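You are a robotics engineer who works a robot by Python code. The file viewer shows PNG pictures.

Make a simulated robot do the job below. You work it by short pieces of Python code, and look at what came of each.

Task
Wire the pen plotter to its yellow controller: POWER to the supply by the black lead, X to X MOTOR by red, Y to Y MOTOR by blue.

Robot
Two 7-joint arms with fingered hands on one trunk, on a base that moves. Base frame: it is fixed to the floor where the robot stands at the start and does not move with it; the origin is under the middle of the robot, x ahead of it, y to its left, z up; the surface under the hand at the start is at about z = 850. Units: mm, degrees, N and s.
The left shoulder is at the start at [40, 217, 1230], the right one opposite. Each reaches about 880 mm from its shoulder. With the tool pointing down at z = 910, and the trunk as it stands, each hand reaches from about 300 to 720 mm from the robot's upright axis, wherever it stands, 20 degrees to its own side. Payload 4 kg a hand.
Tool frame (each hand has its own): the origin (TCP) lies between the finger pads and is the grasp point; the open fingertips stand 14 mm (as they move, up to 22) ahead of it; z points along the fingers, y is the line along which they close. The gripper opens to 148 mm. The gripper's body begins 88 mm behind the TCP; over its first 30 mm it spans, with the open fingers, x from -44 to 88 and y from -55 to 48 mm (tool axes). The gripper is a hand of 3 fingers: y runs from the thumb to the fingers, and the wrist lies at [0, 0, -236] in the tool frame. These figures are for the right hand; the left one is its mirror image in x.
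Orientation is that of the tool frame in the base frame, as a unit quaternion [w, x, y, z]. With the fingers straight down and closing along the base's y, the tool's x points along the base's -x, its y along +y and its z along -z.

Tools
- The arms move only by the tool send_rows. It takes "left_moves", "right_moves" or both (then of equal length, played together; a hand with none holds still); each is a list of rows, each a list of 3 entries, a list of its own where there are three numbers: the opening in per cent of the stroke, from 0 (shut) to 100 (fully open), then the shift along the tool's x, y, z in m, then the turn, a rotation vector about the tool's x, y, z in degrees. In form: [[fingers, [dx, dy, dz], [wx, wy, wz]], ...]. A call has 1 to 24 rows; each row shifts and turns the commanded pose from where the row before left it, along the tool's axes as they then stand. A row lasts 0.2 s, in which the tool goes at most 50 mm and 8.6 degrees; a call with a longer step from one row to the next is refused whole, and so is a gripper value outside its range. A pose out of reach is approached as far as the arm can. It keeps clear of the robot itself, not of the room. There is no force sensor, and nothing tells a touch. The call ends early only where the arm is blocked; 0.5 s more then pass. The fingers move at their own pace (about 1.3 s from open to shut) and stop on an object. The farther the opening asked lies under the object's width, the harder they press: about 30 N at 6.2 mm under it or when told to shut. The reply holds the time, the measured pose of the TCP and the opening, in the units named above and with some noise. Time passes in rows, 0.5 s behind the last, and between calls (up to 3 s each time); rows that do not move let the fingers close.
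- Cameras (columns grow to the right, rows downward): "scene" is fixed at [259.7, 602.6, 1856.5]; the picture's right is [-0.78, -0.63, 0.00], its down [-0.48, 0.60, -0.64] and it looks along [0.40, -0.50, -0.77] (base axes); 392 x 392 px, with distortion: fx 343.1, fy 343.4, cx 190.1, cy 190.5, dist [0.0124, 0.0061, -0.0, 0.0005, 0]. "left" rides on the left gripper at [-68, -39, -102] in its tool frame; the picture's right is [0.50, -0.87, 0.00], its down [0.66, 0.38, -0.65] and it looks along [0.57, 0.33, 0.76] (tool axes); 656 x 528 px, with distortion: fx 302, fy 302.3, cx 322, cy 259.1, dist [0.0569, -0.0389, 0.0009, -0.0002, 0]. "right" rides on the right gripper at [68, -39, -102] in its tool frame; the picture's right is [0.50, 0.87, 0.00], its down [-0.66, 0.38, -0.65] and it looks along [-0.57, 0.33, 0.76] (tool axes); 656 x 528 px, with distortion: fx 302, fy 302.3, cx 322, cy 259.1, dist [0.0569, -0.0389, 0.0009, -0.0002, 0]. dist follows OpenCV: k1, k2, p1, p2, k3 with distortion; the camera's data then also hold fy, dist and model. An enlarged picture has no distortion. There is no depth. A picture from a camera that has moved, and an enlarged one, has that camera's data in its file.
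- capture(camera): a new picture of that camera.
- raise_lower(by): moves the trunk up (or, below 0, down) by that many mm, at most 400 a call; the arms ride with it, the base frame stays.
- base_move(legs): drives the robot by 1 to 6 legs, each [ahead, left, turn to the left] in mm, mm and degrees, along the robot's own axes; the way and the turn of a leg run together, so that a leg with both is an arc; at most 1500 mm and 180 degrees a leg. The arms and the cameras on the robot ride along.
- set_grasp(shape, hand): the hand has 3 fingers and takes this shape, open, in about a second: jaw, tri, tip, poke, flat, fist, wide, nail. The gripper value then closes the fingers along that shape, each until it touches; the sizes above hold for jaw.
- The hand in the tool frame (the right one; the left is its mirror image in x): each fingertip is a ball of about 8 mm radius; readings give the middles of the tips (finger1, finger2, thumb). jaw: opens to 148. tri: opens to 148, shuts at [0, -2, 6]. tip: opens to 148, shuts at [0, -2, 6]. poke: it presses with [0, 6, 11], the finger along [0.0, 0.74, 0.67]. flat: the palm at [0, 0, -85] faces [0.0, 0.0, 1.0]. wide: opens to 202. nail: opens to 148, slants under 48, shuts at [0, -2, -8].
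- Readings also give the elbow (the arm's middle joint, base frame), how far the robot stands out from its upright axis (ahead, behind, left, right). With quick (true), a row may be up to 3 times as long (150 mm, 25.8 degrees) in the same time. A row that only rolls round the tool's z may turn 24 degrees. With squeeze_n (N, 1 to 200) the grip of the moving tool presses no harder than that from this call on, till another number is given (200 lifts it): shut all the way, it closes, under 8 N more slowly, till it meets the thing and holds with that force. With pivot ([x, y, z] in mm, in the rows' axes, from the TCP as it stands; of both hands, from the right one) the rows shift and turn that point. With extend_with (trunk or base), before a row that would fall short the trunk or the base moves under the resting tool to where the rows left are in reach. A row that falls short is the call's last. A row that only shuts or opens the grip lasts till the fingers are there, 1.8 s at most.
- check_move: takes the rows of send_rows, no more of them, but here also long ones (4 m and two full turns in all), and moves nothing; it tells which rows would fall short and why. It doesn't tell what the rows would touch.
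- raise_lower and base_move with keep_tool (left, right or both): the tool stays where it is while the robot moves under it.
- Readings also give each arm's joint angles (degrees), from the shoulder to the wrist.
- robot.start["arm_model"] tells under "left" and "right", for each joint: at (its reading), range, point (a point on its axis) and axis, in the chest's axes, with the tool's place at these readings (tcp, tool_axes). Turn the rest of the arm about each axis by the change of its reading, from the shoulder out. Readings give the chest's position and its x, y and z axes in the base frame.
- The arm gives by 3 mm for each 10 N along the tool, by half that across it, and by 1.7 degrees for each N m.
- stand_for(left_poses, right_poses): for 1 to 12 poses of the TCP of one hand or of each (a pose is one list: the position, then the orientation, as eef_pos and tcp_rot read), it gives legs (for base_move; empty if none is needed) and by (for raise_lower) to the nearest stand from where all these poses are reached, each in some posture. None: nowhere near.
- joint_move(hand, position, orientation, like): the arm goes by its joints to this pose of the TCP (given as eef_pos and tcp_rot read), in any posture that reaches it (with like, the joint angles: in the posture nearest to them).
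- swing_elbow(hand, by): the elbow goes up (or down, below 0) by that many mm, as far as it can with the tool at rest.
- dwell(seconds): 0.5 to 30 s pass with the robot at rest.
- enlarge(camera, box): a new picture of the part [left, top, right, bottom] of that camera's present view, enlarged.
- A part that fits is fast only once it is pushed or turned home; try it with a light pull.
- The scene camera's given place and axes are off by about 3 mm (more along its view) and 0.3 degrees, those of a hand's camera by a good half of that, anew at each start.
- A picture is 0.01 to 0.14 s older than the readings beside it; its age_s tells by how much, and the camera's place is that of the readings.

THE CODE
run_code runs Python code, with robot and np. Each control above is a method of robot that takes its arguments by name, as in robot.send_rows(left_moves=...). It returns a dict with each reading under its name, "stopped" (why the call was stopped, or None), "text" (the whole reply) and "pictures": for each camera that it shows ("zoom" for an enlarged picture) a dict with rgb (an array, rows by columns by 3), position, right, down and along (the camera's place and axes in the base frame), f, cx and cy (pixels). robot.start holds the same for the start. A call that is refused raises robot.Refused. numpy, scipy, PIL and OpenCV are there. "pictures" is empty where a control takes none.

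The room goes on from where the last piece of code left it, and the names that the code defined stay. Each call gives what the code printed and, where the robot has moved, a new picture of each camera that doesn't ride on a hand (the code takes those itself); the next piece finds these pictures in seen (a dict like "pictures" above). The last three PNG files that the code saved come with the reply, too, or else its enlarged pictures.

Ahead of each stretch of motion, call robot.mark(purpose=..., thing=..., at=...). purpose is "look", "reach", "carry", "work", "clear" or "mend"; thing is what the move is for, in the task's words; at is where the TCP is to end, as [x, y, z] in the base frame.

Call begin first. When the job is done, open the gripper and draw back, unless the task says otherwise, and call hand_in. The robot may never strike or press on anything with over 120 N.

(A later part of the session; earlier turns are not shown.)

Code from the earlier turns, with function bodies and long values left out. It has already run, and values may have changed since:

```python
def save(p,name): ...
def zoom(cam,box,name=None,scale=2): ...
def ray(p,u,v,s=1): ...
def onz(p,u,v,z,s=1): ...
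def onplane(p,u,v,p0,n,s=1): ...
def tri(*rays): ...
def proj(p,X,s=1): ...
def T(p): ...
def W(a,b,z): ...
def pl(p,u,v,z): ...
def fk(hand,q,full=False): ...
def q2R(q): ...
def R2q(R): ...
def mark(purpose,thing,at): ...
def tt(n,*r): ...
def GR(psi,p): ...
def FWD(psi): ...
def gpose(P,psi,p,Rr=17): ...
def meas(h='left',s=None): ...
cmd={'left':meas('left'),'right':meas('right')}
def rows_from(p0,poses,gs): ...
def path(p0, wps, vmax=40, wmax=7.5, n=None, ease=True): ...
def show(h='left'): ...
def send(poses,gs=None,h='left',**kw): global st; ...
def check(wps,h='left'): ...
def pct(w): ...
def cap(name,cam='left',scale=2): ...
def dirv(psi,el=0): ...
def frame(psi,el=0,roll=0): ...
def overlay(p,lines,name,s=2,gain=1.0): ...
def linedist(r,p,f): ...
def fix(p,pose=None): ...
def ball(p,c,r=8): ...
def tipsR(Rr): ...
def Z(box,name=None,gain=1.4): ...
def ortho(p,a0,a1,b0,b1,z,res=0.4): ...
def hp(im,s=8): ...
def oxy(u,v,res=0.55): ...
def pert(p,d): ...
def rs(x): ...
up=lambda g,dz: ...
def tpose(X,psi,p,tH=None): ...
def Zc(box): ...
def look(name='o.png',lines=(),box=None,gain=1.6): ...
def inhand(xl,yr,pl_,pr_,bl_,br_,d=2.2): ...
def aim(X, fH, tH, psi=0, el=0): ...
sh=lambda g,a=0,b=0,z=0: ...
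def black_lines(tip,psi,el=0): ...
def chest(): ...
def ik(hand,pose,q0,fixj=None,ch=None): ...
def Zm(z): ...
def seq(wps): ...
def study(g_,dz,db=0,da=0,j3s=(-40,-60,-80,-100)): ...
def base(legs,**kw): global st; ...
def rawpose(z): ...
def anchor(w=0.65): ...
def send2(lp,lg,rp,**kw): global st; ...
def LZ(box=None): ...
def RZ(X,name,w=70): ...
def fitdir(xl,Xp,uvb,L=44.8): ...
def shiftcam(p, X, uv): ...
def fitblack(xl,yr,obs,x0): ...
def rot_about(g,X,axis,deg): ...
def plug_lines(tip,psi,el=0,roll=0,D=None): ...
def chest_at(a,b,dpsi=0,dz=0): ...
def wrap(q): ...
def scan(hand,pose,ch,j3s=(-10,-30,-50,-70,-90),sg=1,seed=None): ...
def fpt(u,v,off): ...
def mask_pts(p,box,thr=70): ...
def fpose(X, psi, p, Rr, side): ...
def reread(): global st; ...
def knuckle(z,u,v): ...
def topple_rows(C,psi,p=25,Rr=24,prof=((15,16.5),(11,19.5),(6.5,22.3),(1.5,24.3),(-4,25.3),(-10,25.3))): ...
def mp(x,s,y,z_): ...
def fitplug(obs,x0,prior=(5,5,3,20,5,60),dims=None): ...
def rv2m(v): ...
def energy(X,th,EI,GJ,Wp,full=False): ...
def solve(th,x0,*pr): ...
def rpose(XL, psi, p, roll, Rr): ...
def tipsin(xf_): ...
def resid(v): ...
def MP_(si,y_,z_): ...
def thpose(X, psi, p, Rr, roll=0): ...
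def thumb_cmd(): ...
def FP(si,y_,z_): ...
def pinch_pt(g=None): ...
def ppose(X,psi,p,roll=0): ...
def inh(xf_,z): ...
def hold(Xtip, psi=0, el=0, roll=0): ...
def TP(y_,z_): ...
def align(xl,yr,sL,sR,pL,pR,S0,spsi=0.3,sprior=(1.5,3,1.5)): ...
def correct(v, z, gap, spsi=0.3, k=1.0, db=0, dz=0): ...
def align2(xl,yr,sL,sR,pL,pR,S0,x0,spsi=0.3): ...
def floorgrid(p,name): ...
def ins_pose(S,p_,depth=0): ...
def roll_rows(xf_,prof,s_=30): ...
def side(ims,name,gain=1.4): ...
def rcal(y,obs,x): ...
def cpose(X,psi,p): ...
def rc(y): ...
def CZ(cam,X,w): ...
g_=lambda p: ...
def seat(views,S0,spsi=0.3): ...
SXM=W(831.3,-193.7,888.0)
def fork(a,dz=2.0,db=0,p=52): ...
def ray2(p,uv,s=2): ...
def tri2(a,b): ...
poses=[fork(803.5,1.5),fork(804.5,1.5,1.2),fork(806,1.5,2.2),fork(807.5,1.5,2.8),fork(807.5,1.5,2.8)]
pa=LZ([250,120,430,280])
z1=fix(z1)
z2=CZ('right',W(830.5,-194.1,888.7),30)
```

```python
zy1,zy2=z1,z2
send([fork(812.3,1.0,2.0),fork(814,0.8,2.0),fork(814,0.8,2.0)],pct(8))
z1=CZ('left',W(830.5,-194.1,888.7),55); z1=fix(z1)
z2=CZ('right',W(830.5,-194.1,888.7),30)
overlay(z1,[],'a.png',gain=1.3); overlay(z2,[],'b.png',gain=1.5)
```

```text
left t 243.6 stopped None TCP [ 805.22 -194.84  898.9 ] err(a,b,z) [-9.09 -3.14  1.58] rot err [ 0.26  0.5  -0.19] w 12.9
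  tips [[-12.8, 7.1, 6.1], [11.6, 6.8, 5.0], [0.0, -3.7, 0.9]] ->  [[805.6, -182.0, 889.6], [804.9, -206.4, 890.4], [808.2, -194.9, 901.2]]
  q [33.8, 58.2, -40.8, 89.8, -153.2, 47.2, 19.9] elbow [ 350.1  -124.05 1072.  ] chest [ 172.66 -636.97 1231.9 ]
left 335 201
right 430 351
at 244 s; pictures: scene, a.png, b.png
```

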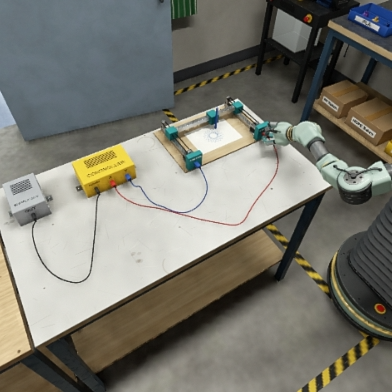

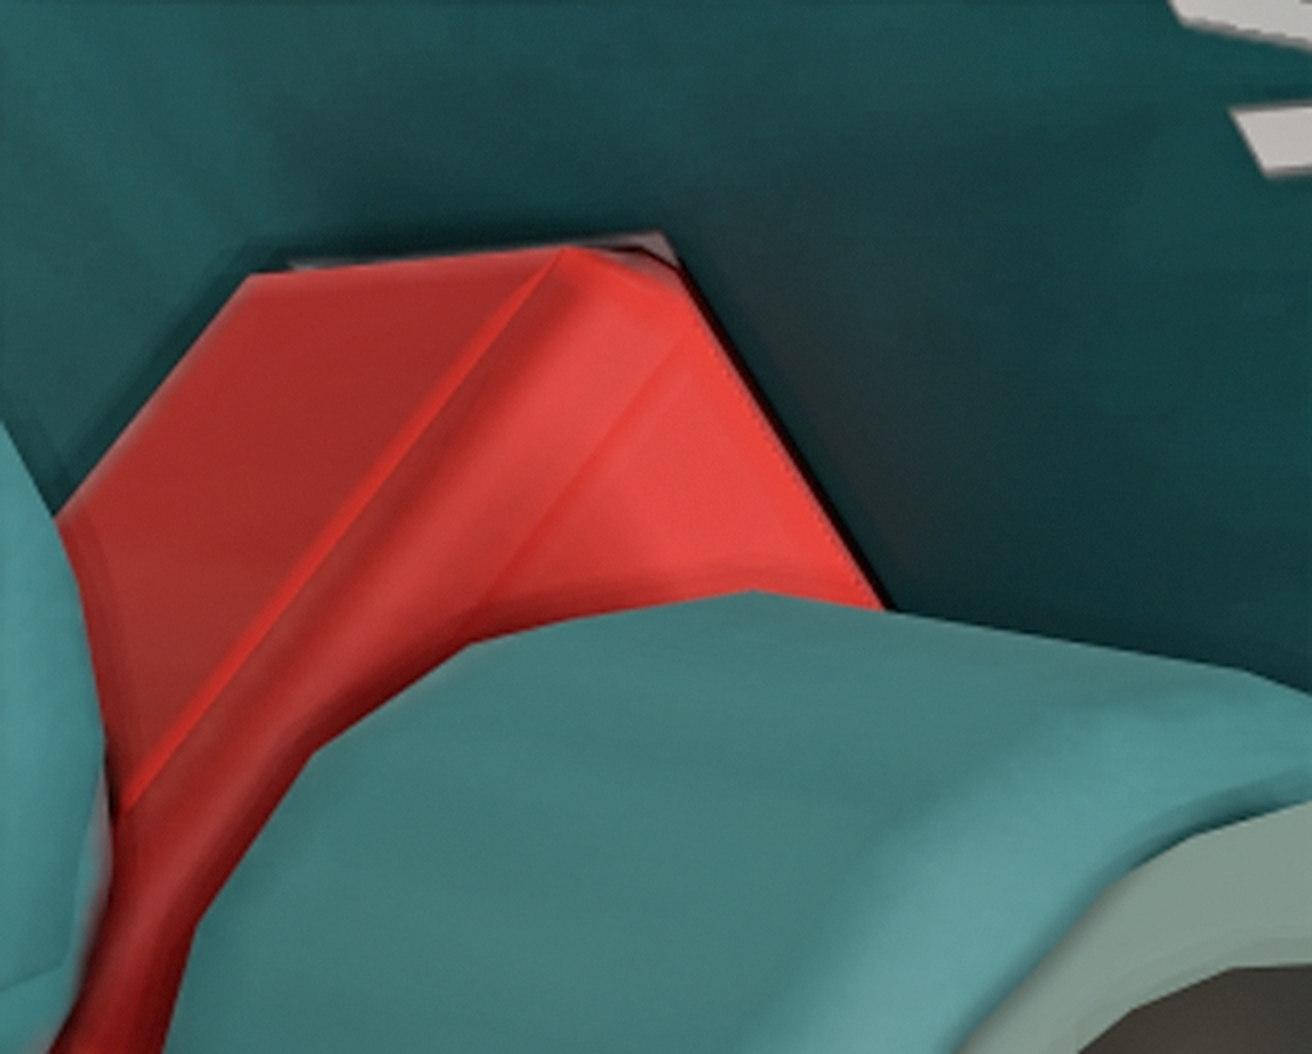

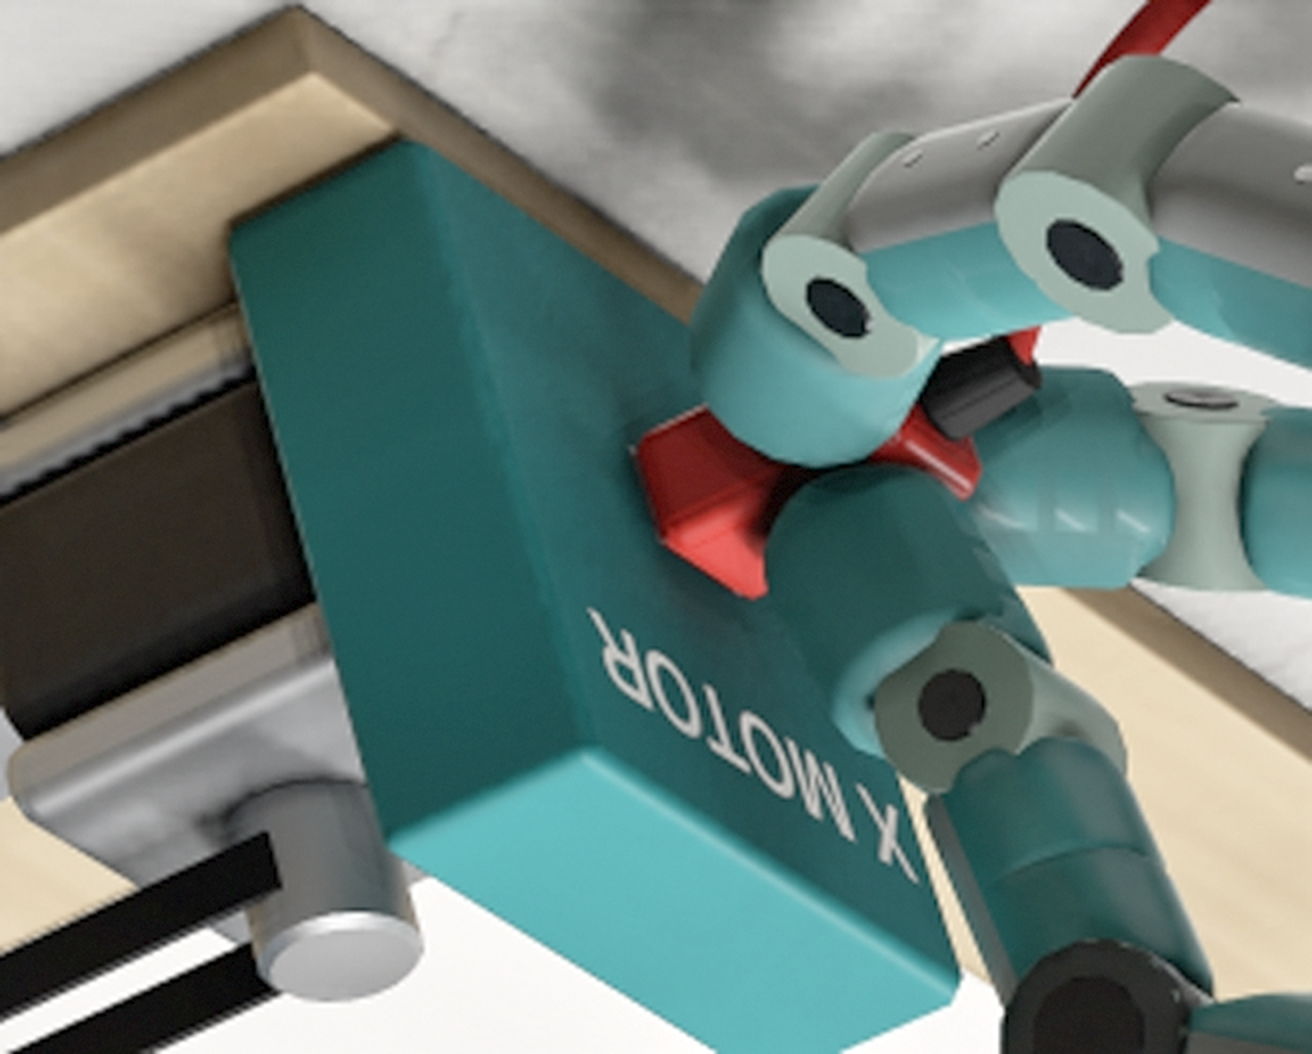

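```python
zx1,zx2=z1,z2
g=fork(802.3,0.3,0.3)
robot.mark(purpose='work',thing='red plug at X MOTOR: light pull to check it holds',at=[float(x) for x in g[0]])
send([fork(810,0.6,1.4),fork(806,0.4,0.6),fork(804,0.3,0.3),fork(802.3,0.3,0.3),fork(802.3,0.3,0.3)],pct(8))
z1=CZ('left',W(830.5,-194.1,888.7),55); z1=fix(z1)
z2=CZ('right',W(830.5,-194.1,888.7),30)
overlay(z1,[],'a.png',gain=1.3); overlay(z2,[],'b.png',gain=1.5)
```

```text
left t 245.2 stopped None TCP [ 803.73 -194.86  898.5 ] err(a,b,z) [ 1.12 -1.46  1.68] rot err [ 0.4  -0.1  -0.08] w 12.6
  tips [[-12.5, 5.2, 5.6], [11.5, 5.5, 4.8], [0.0, -6.2, 1.5]] ->  [[805.0, -182.3, 891.0], [804.1, -206.3, 891.1], [808.7, -194.9, 902.5]]
  q [32.0, 58.9, -39.7, 91.9, -155.2, 47.1, 21.9] elbow [ 344.09 -120.52 1072.5 ] chest [ 178.65 -636.44 1232.6 ]
left 336 196
right 431 352
at 245 s; pictures: scene, a.png, b.png
```

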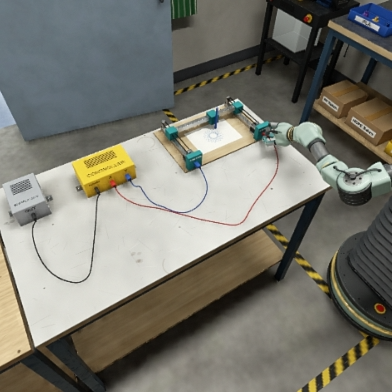

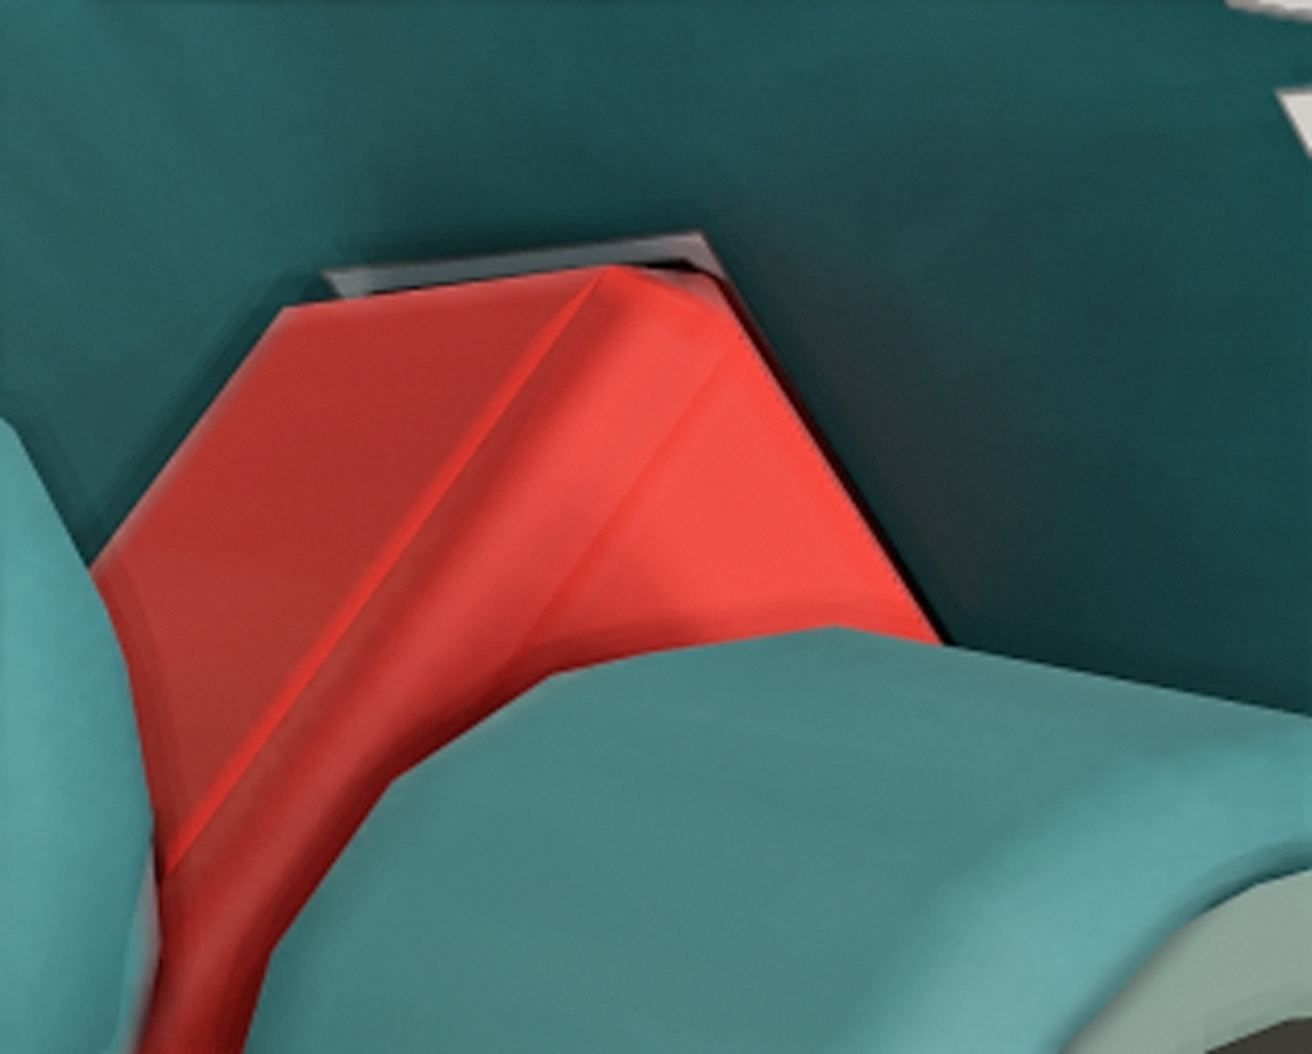

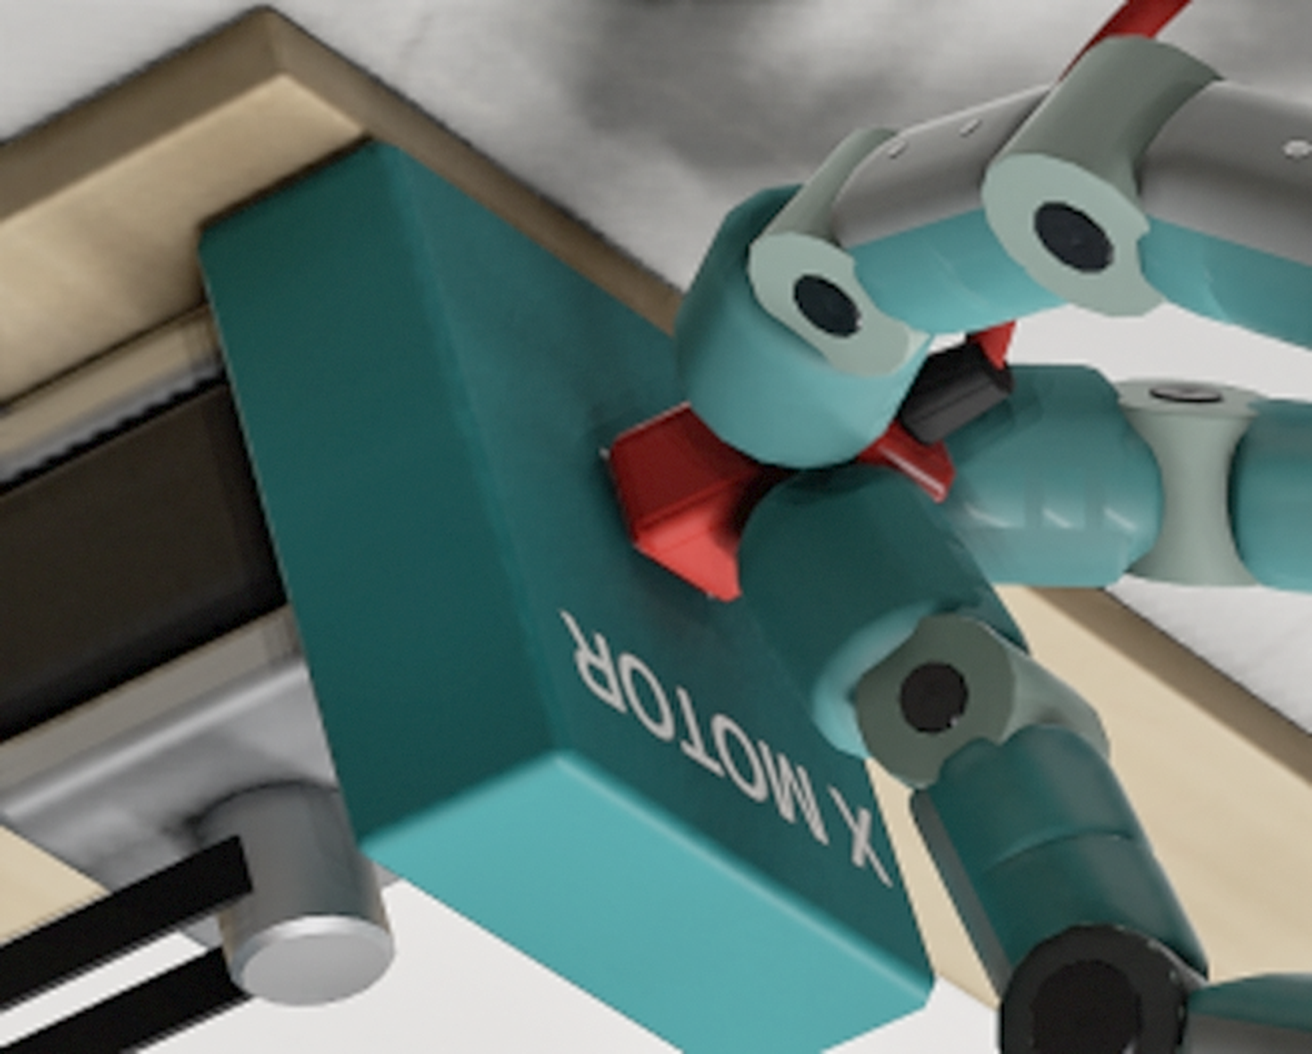

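```python
send([fork(801.3,0.3,0.3),fork(800.3,0.3,0.3),fork(800.3,0.3,0.3)],pct(8))
z1=CZ('left',W(830.5,-194.1,888.7),55); z1=fix(z1)
z2=CZ('right',W(830.5,-194.1,888.7),30)
overlay(z1,[],'a.png',gain=1.3); overlay(z2,[],'b.png',gain=1.5)
```

```text
left t 246.5 stopped None TCP [ 801.47 -195.38  899.6 ] err(a,b,z) [ 0.86 -1.98  2.78] rot err [ 0.19 -0.14 -0.  ] w 12.0
  tips [[-12.6, 6.2, 6.1], [11.5, 5.5, 4.8], [-0.2, -7.5, 2.6]] ->  [[802.5, -182.8, 891.0], [801.9, -206.9, 892.3], [808.1, -195.2, 903.9]]
  q [31.7, 59.2, -39.5, 92.3, -155.2, 47.0, 22.2] elbow [ 343.43 -119.59 1072.4 ] chest [ 178.96 -636.12 1233.3 ]
left 337 193
right 431 352
at 246 s; pictures: scene, a.png, b.png
```

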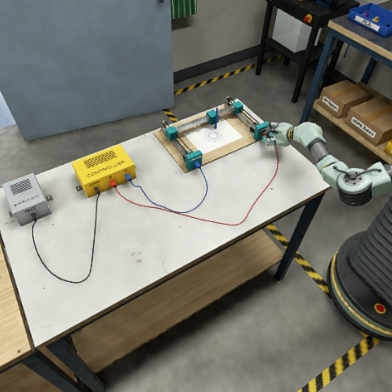

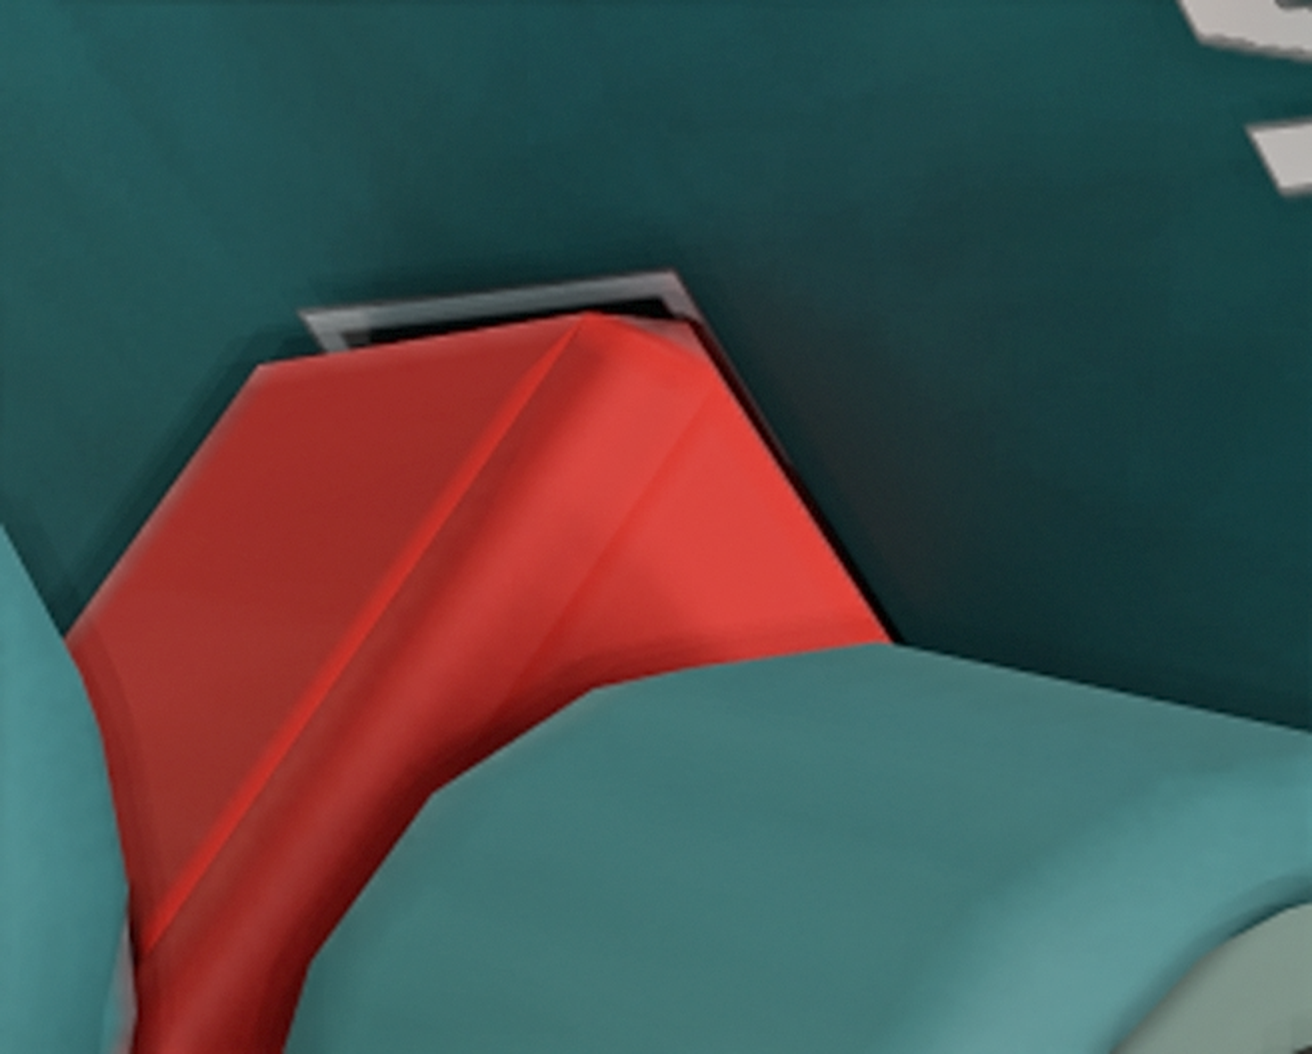

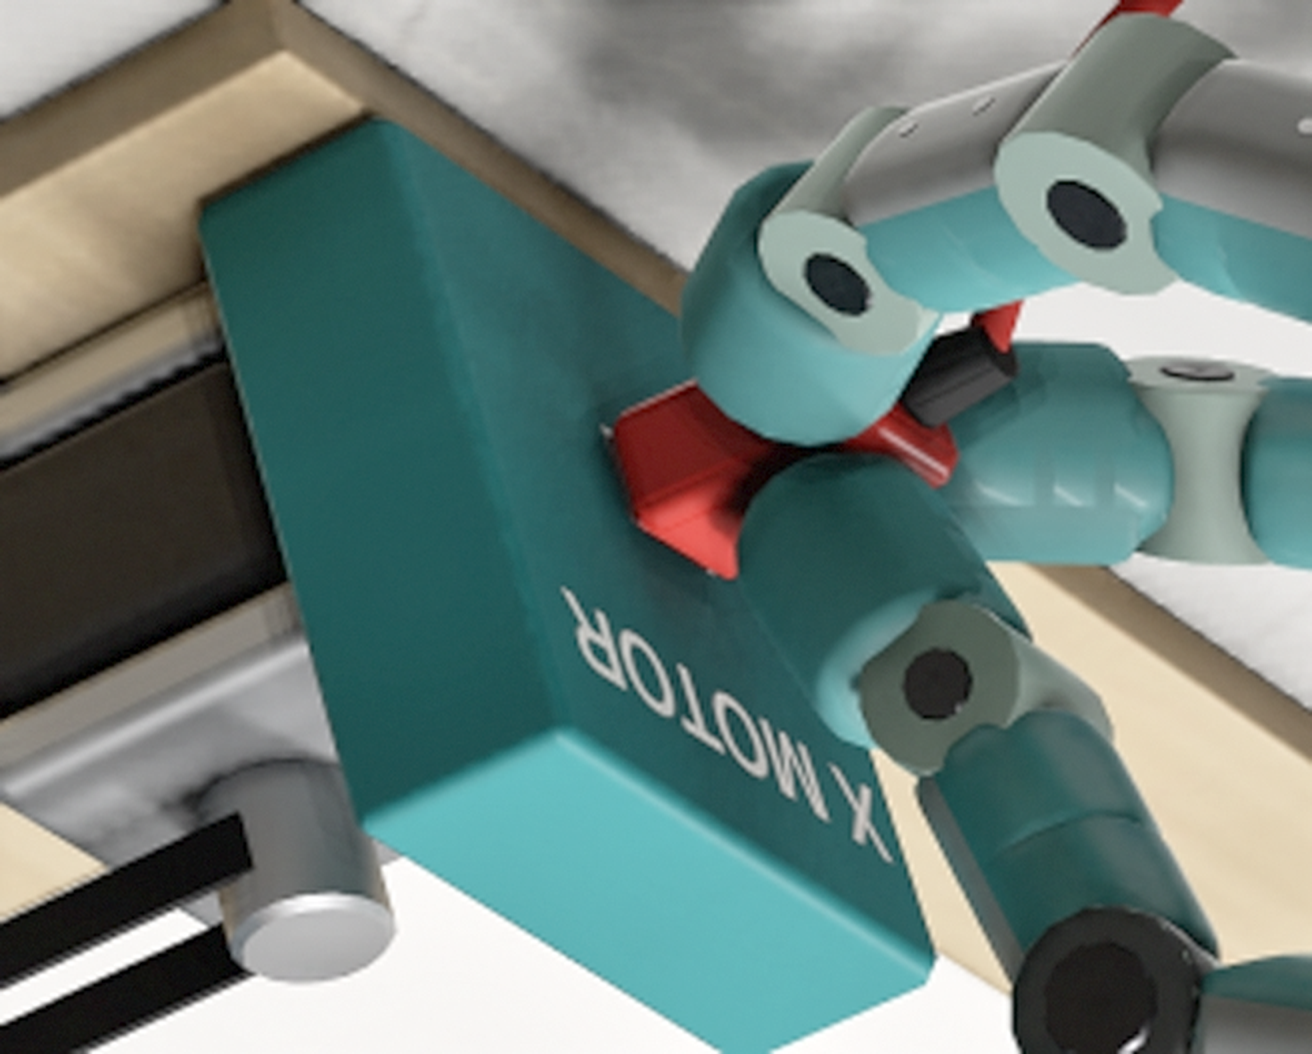

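```python
g=fork(812.5,0.8,2.0)
robot.mark(purpose='work',thing='red plug at X MOTOR: press flush',at=[float(x) for x in g[0]])
send([fork(803,0.4,0.8),fork(806.5,0.6,1.5),fork(810,0.8,2.0),fork(812.5,0.8,2.0),fork(812.5,0.8,2.0)],pct(8))
z1=CZ('left',W(830.5,-194.1,888.7),55); z1=fix(z1)
z2=CZ('right',W(830.5,-194.1,888.7),30)
overlay(z1,[],'a.png',gain=1.3); overlay(z2,[],'b.png',gain=1.5)
```

```text
left t 247.9 stopped None TCP [ 804.39 -192.91  899.3 ] err(a,b,z) [-8.42 -1.21  1.98] rot err [ 0.11  0.47 -0.26] w 12.0
  tips [[-12.7, 6.6, 5.1], [12.3, 7.0, 5.2], [0.4, -5.6, 1.8]] ->  [[804.3, -180.2, 891.0], [804.1, -205.2, 890.6], [809.3, -193.3, 902.6]]
  q [33.5, 58.2, -40.4, 89.9, -153.2, 47.1, 19.8] elbow [ 351.38 -123.78 1071.3 ] chest [ 173.5  -638.36 1231.7 ]
left 335 201
right 430 352
at 248 s; pictures: scene, a.png, b.png
```

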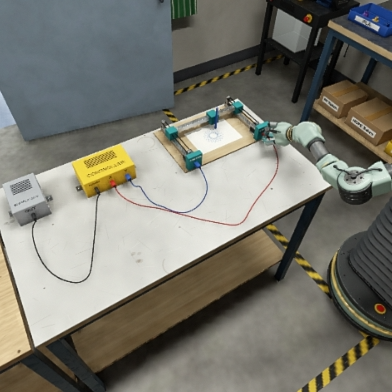

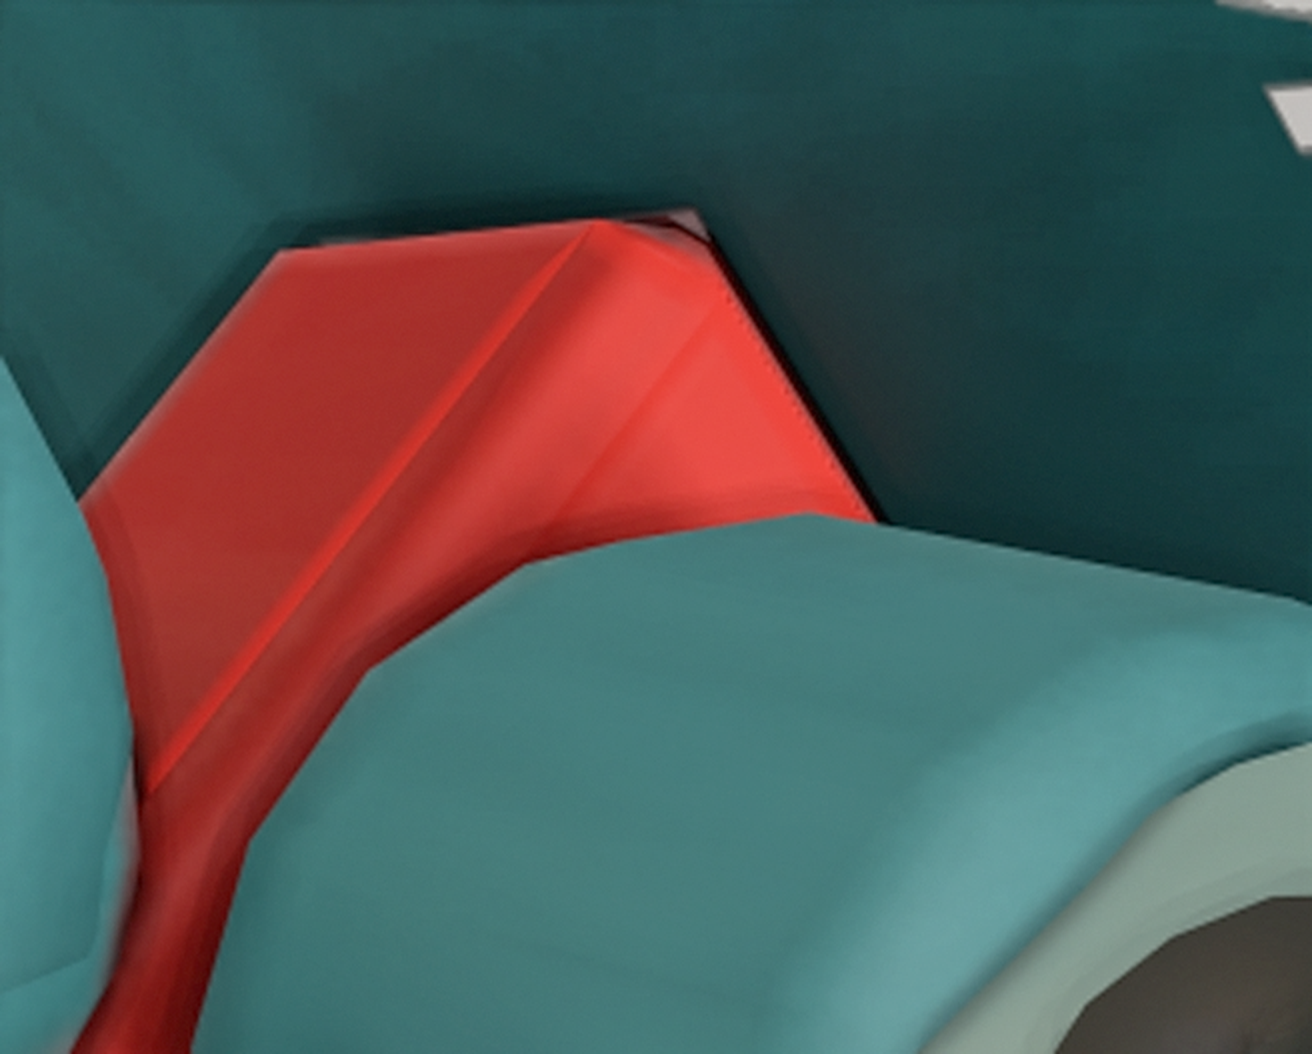

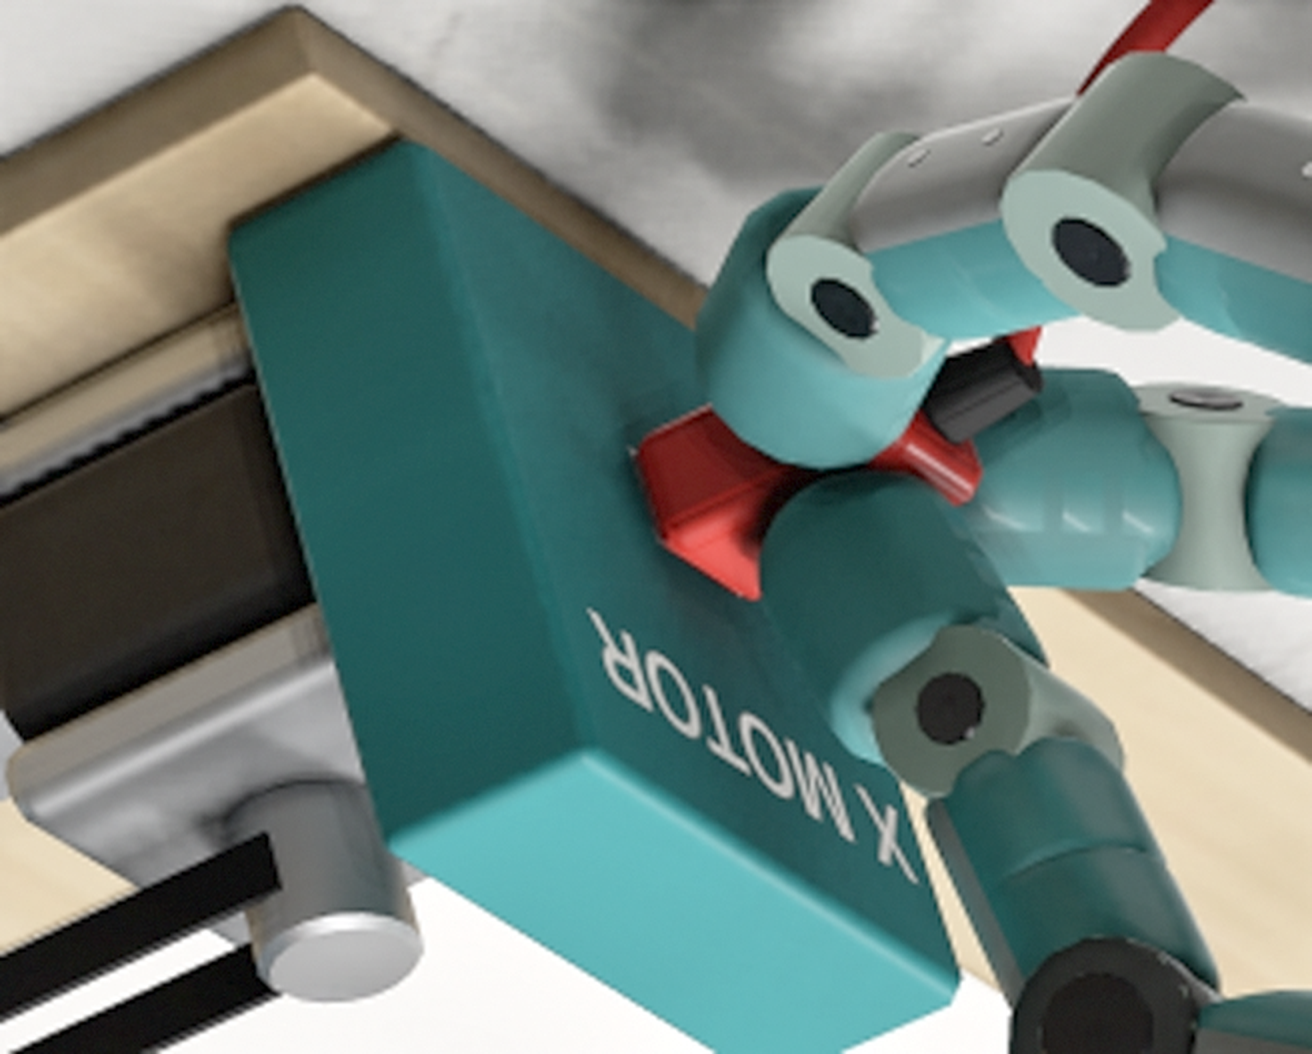

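```python
g=fork(782,22,1)
robot.mark(purpose='clear',thing='red plug at X MOTOR',at=[float(x) for x in g[0]])
poses=[fork(809,0.6,1.6),fork(806,0.4,1.2),fork(804.3,0.4,1.0),fork(804.3,0.4,1.0),fork(802,1.5,1.0),fork(797,6,1),fork(790,14,1),g]
gs=[pct(8)]*3+[pct(22)]*3+[pct(26),pct(34)]
send(poses,gs)
pa=LZ([250,110,430,270]); overlay(pa,[],'a.png',gain=1.2)
pb=RZ(SXM+W(-30,0,0)-W(0,0,0),'b.png',w=55)
z1=fix(CZ('left',W(830.5,-194.1,888.7),55)); overlay(z1,[],'c.png',gain=1.3)
```

```text
left t 250.6 stopped None TCP [ 781.06 -194.44  919.5 ] err(a,b,z) [-1.25 -1.74  0.98] rot err [ 0.13  0.22 -0.  ] w 35.6
  tips [[-20.8, 12.0, 5.5], [20.6, 12.7, 6.9], [0.5, -24.7, 5.4]] ->  [[778.0, -173.6, 906.7], [778.6, -215.0, 905.2], [800.6, -195.0, 935.6]]
  q [30.5, 63.4, -39.3, 98.3, -155.7, 49.3, 25.2] elbow [ 330.11 -105.87 1089.4 ] chest [ 176.07 -637.83 1233.4 ]
left 331 172
at 251 s; pictures: scene, a.png, b.png, c.png
```

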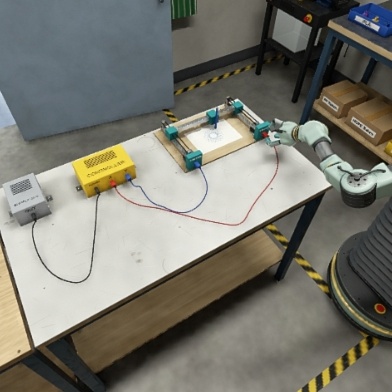

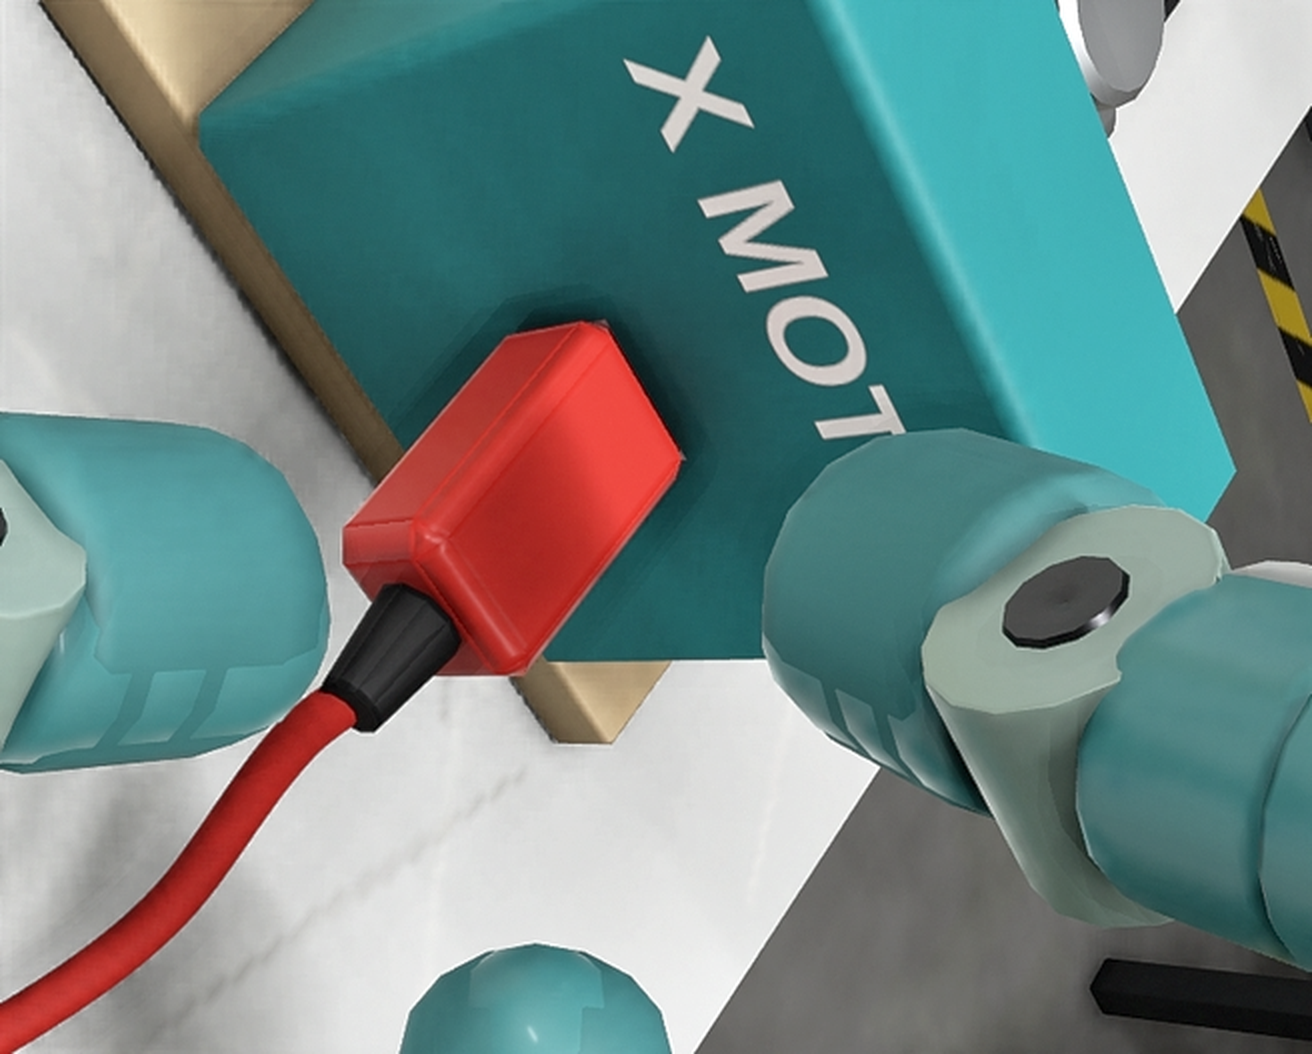

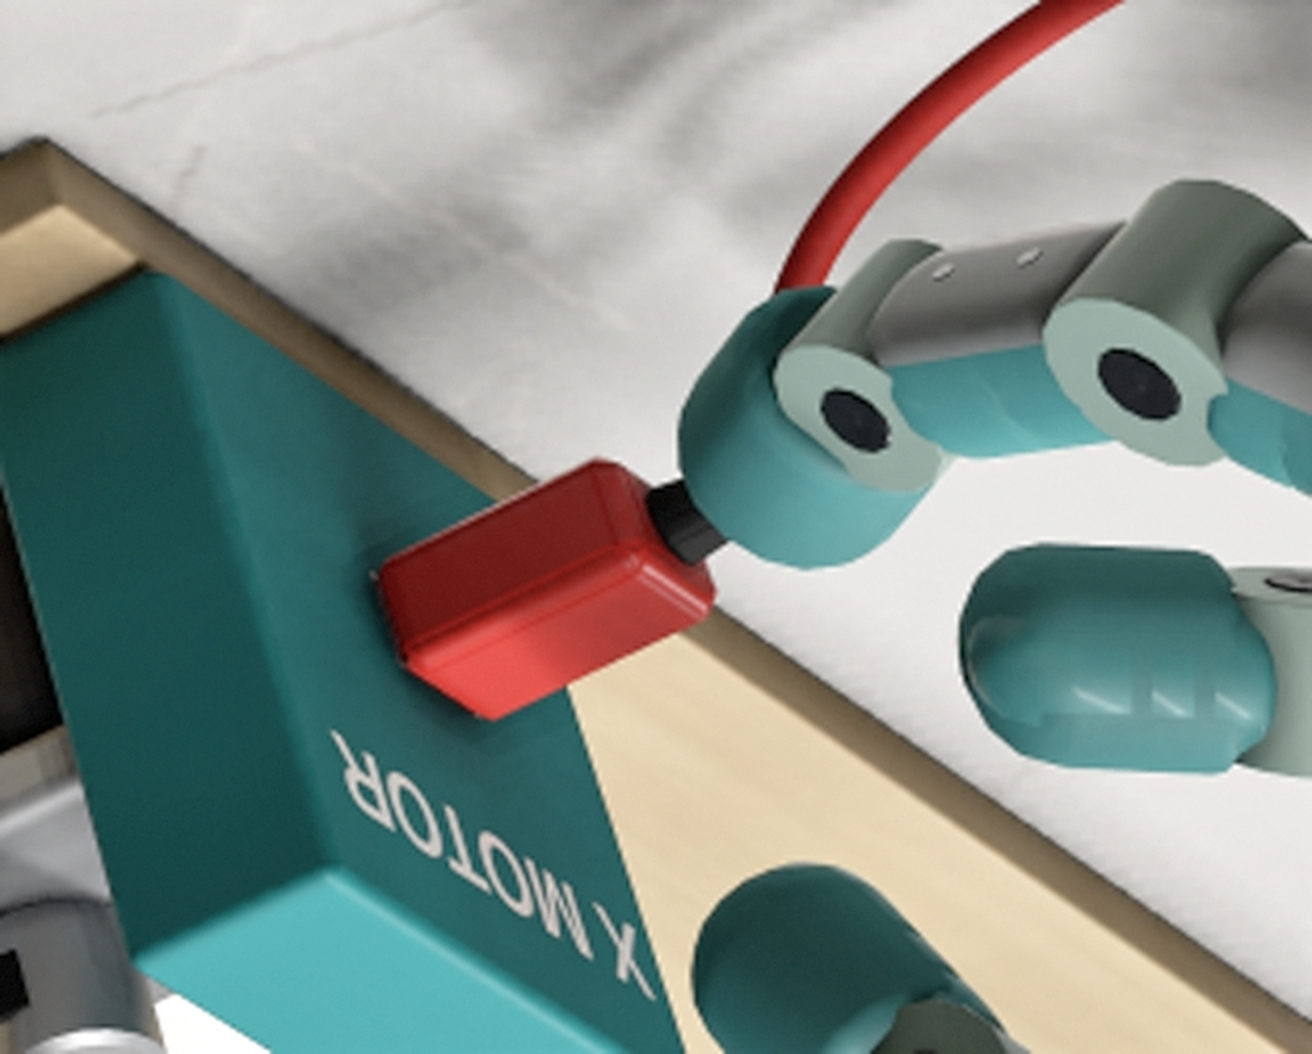

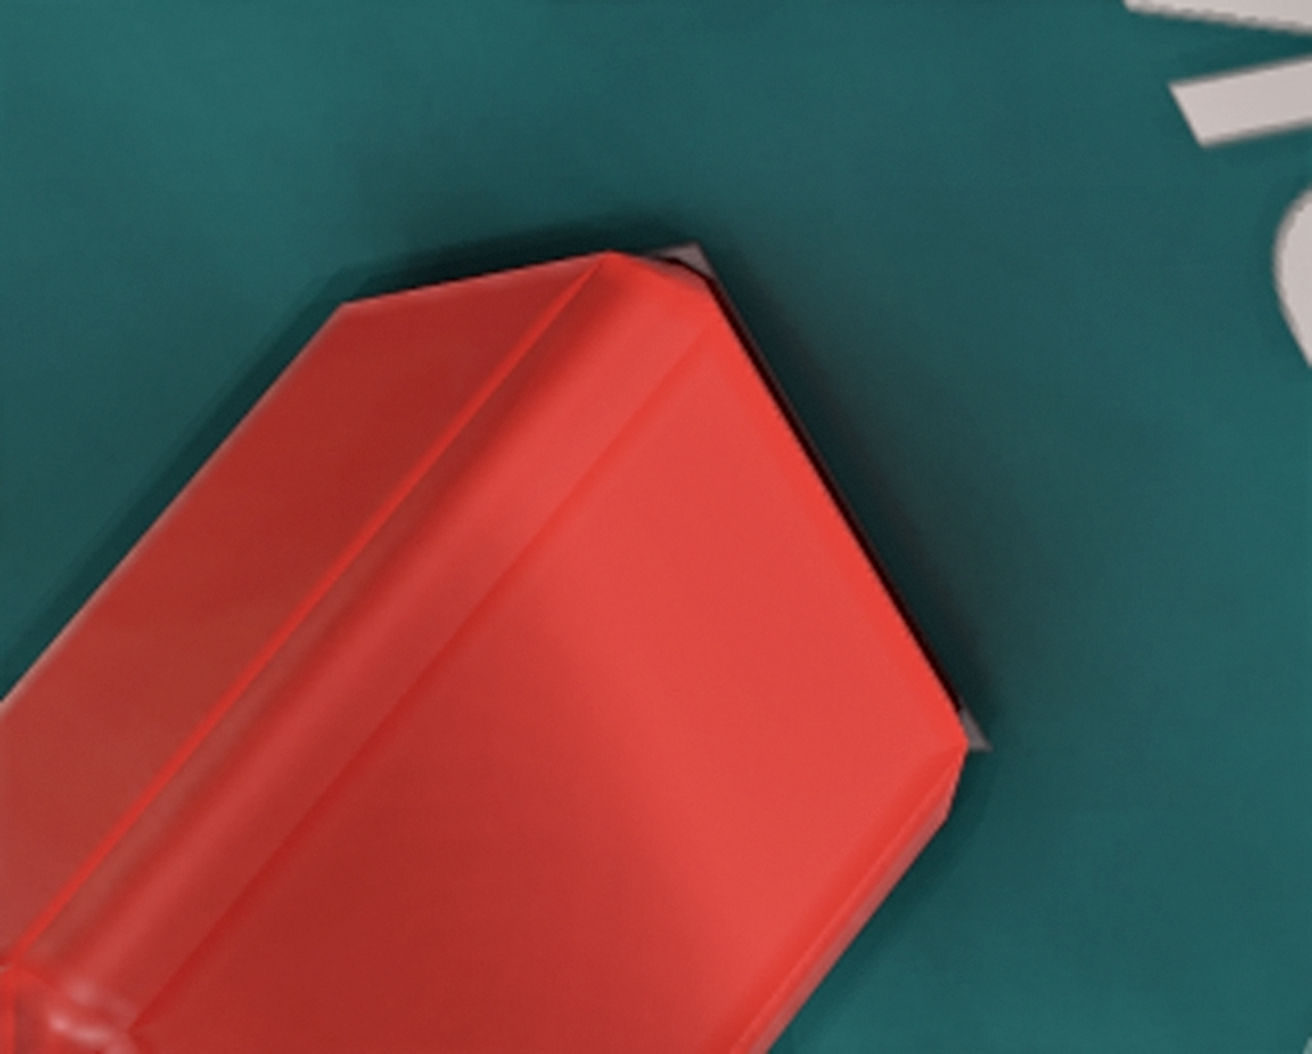

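```python
gE=(W(660,-170,1060),GR(-10,38))
wps=[(W(750,-190,965),GR(-2,49)),gE]
print(check(wps))
```

```text
every row is in reach
left fingertips at the last pose, as now bent (base frame): [[563.0, -370.0, 1049.0], [542.0, -406.0, 1049.0], [577.0, -403.0, 1073.0]]
{'stopped': None, 'text': 'every row is in reach\nleft fingertips at the last pose, as now bent (base frame): [[563.0, -370.0, 1049.0], [542.0, -406.0, 1049.0], [577.0, -403.0, 1073.0]]', 'every row is in reach': '', 'left fingertips at the last pose, as now bent (base frame)': [[563.0, -370.0, 1049.0], [542.0, -406.0, 1049.0], [577.0, -403.0, 1073.0]], 'pictures': {}}
at 251 s; pictures: scene
```

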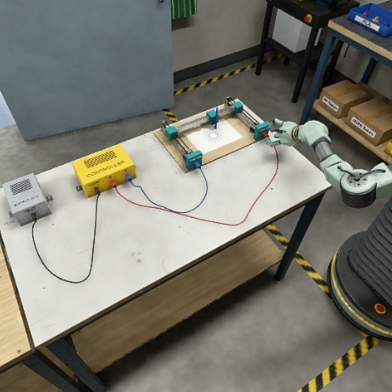

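```python
robot.mark(purpose='clear',thing='left hand away from the plotter',at=[float(x) for x in gE[0]])
poses=path(cmd['left'],wps,vmax=35)
n=len(poses); print(n)
gs=[min(100,pct(34)+max(0,i-1)*20) for i in range(n)]; gs[-1]=100
send(poses,gs)
print(gs)
zs=[zoom('scene',b) for b in ([15,190,55,230],[85,160,145,220],[178,142,218,182],[246,113,286,153])]
side(zs,'a.png')
overlay(zoom('scene',[0,80,340,360]),[],'b.png')
```

```text
8
left t 252.9 stopped None TCP [ 660.81 -172.9  1062.6 ] err(a,b,z) [ 0.81 -2.9   2.6 ] rot err [ 0.23 -0.38 -0.13] w 147.4
  tips [[-71.0, 41.1, 7.0], [70.7, 40.9, 6.1], [-0.5, -82.5, 6.8]] ->  [[645.9, -97.9, 1032.0], [620.5, -237.4, 1032.1], [728.7, -184.8, 1108.4]]
  q [39.6, 89.5, -36.3, 114.6, -118.6, 66.1, 0.3] elbow [ 250.78  -58.67 1234.7 ] chest [ 175.97 -637.55 1233.4 ]
[22.972972972972975, 22.972972972972975, 42.972972972972975, 62.972972972972975, 82.97297297297297, 100, 100, 100]
at 253 s; pictures: scene, a.png, b.png
```

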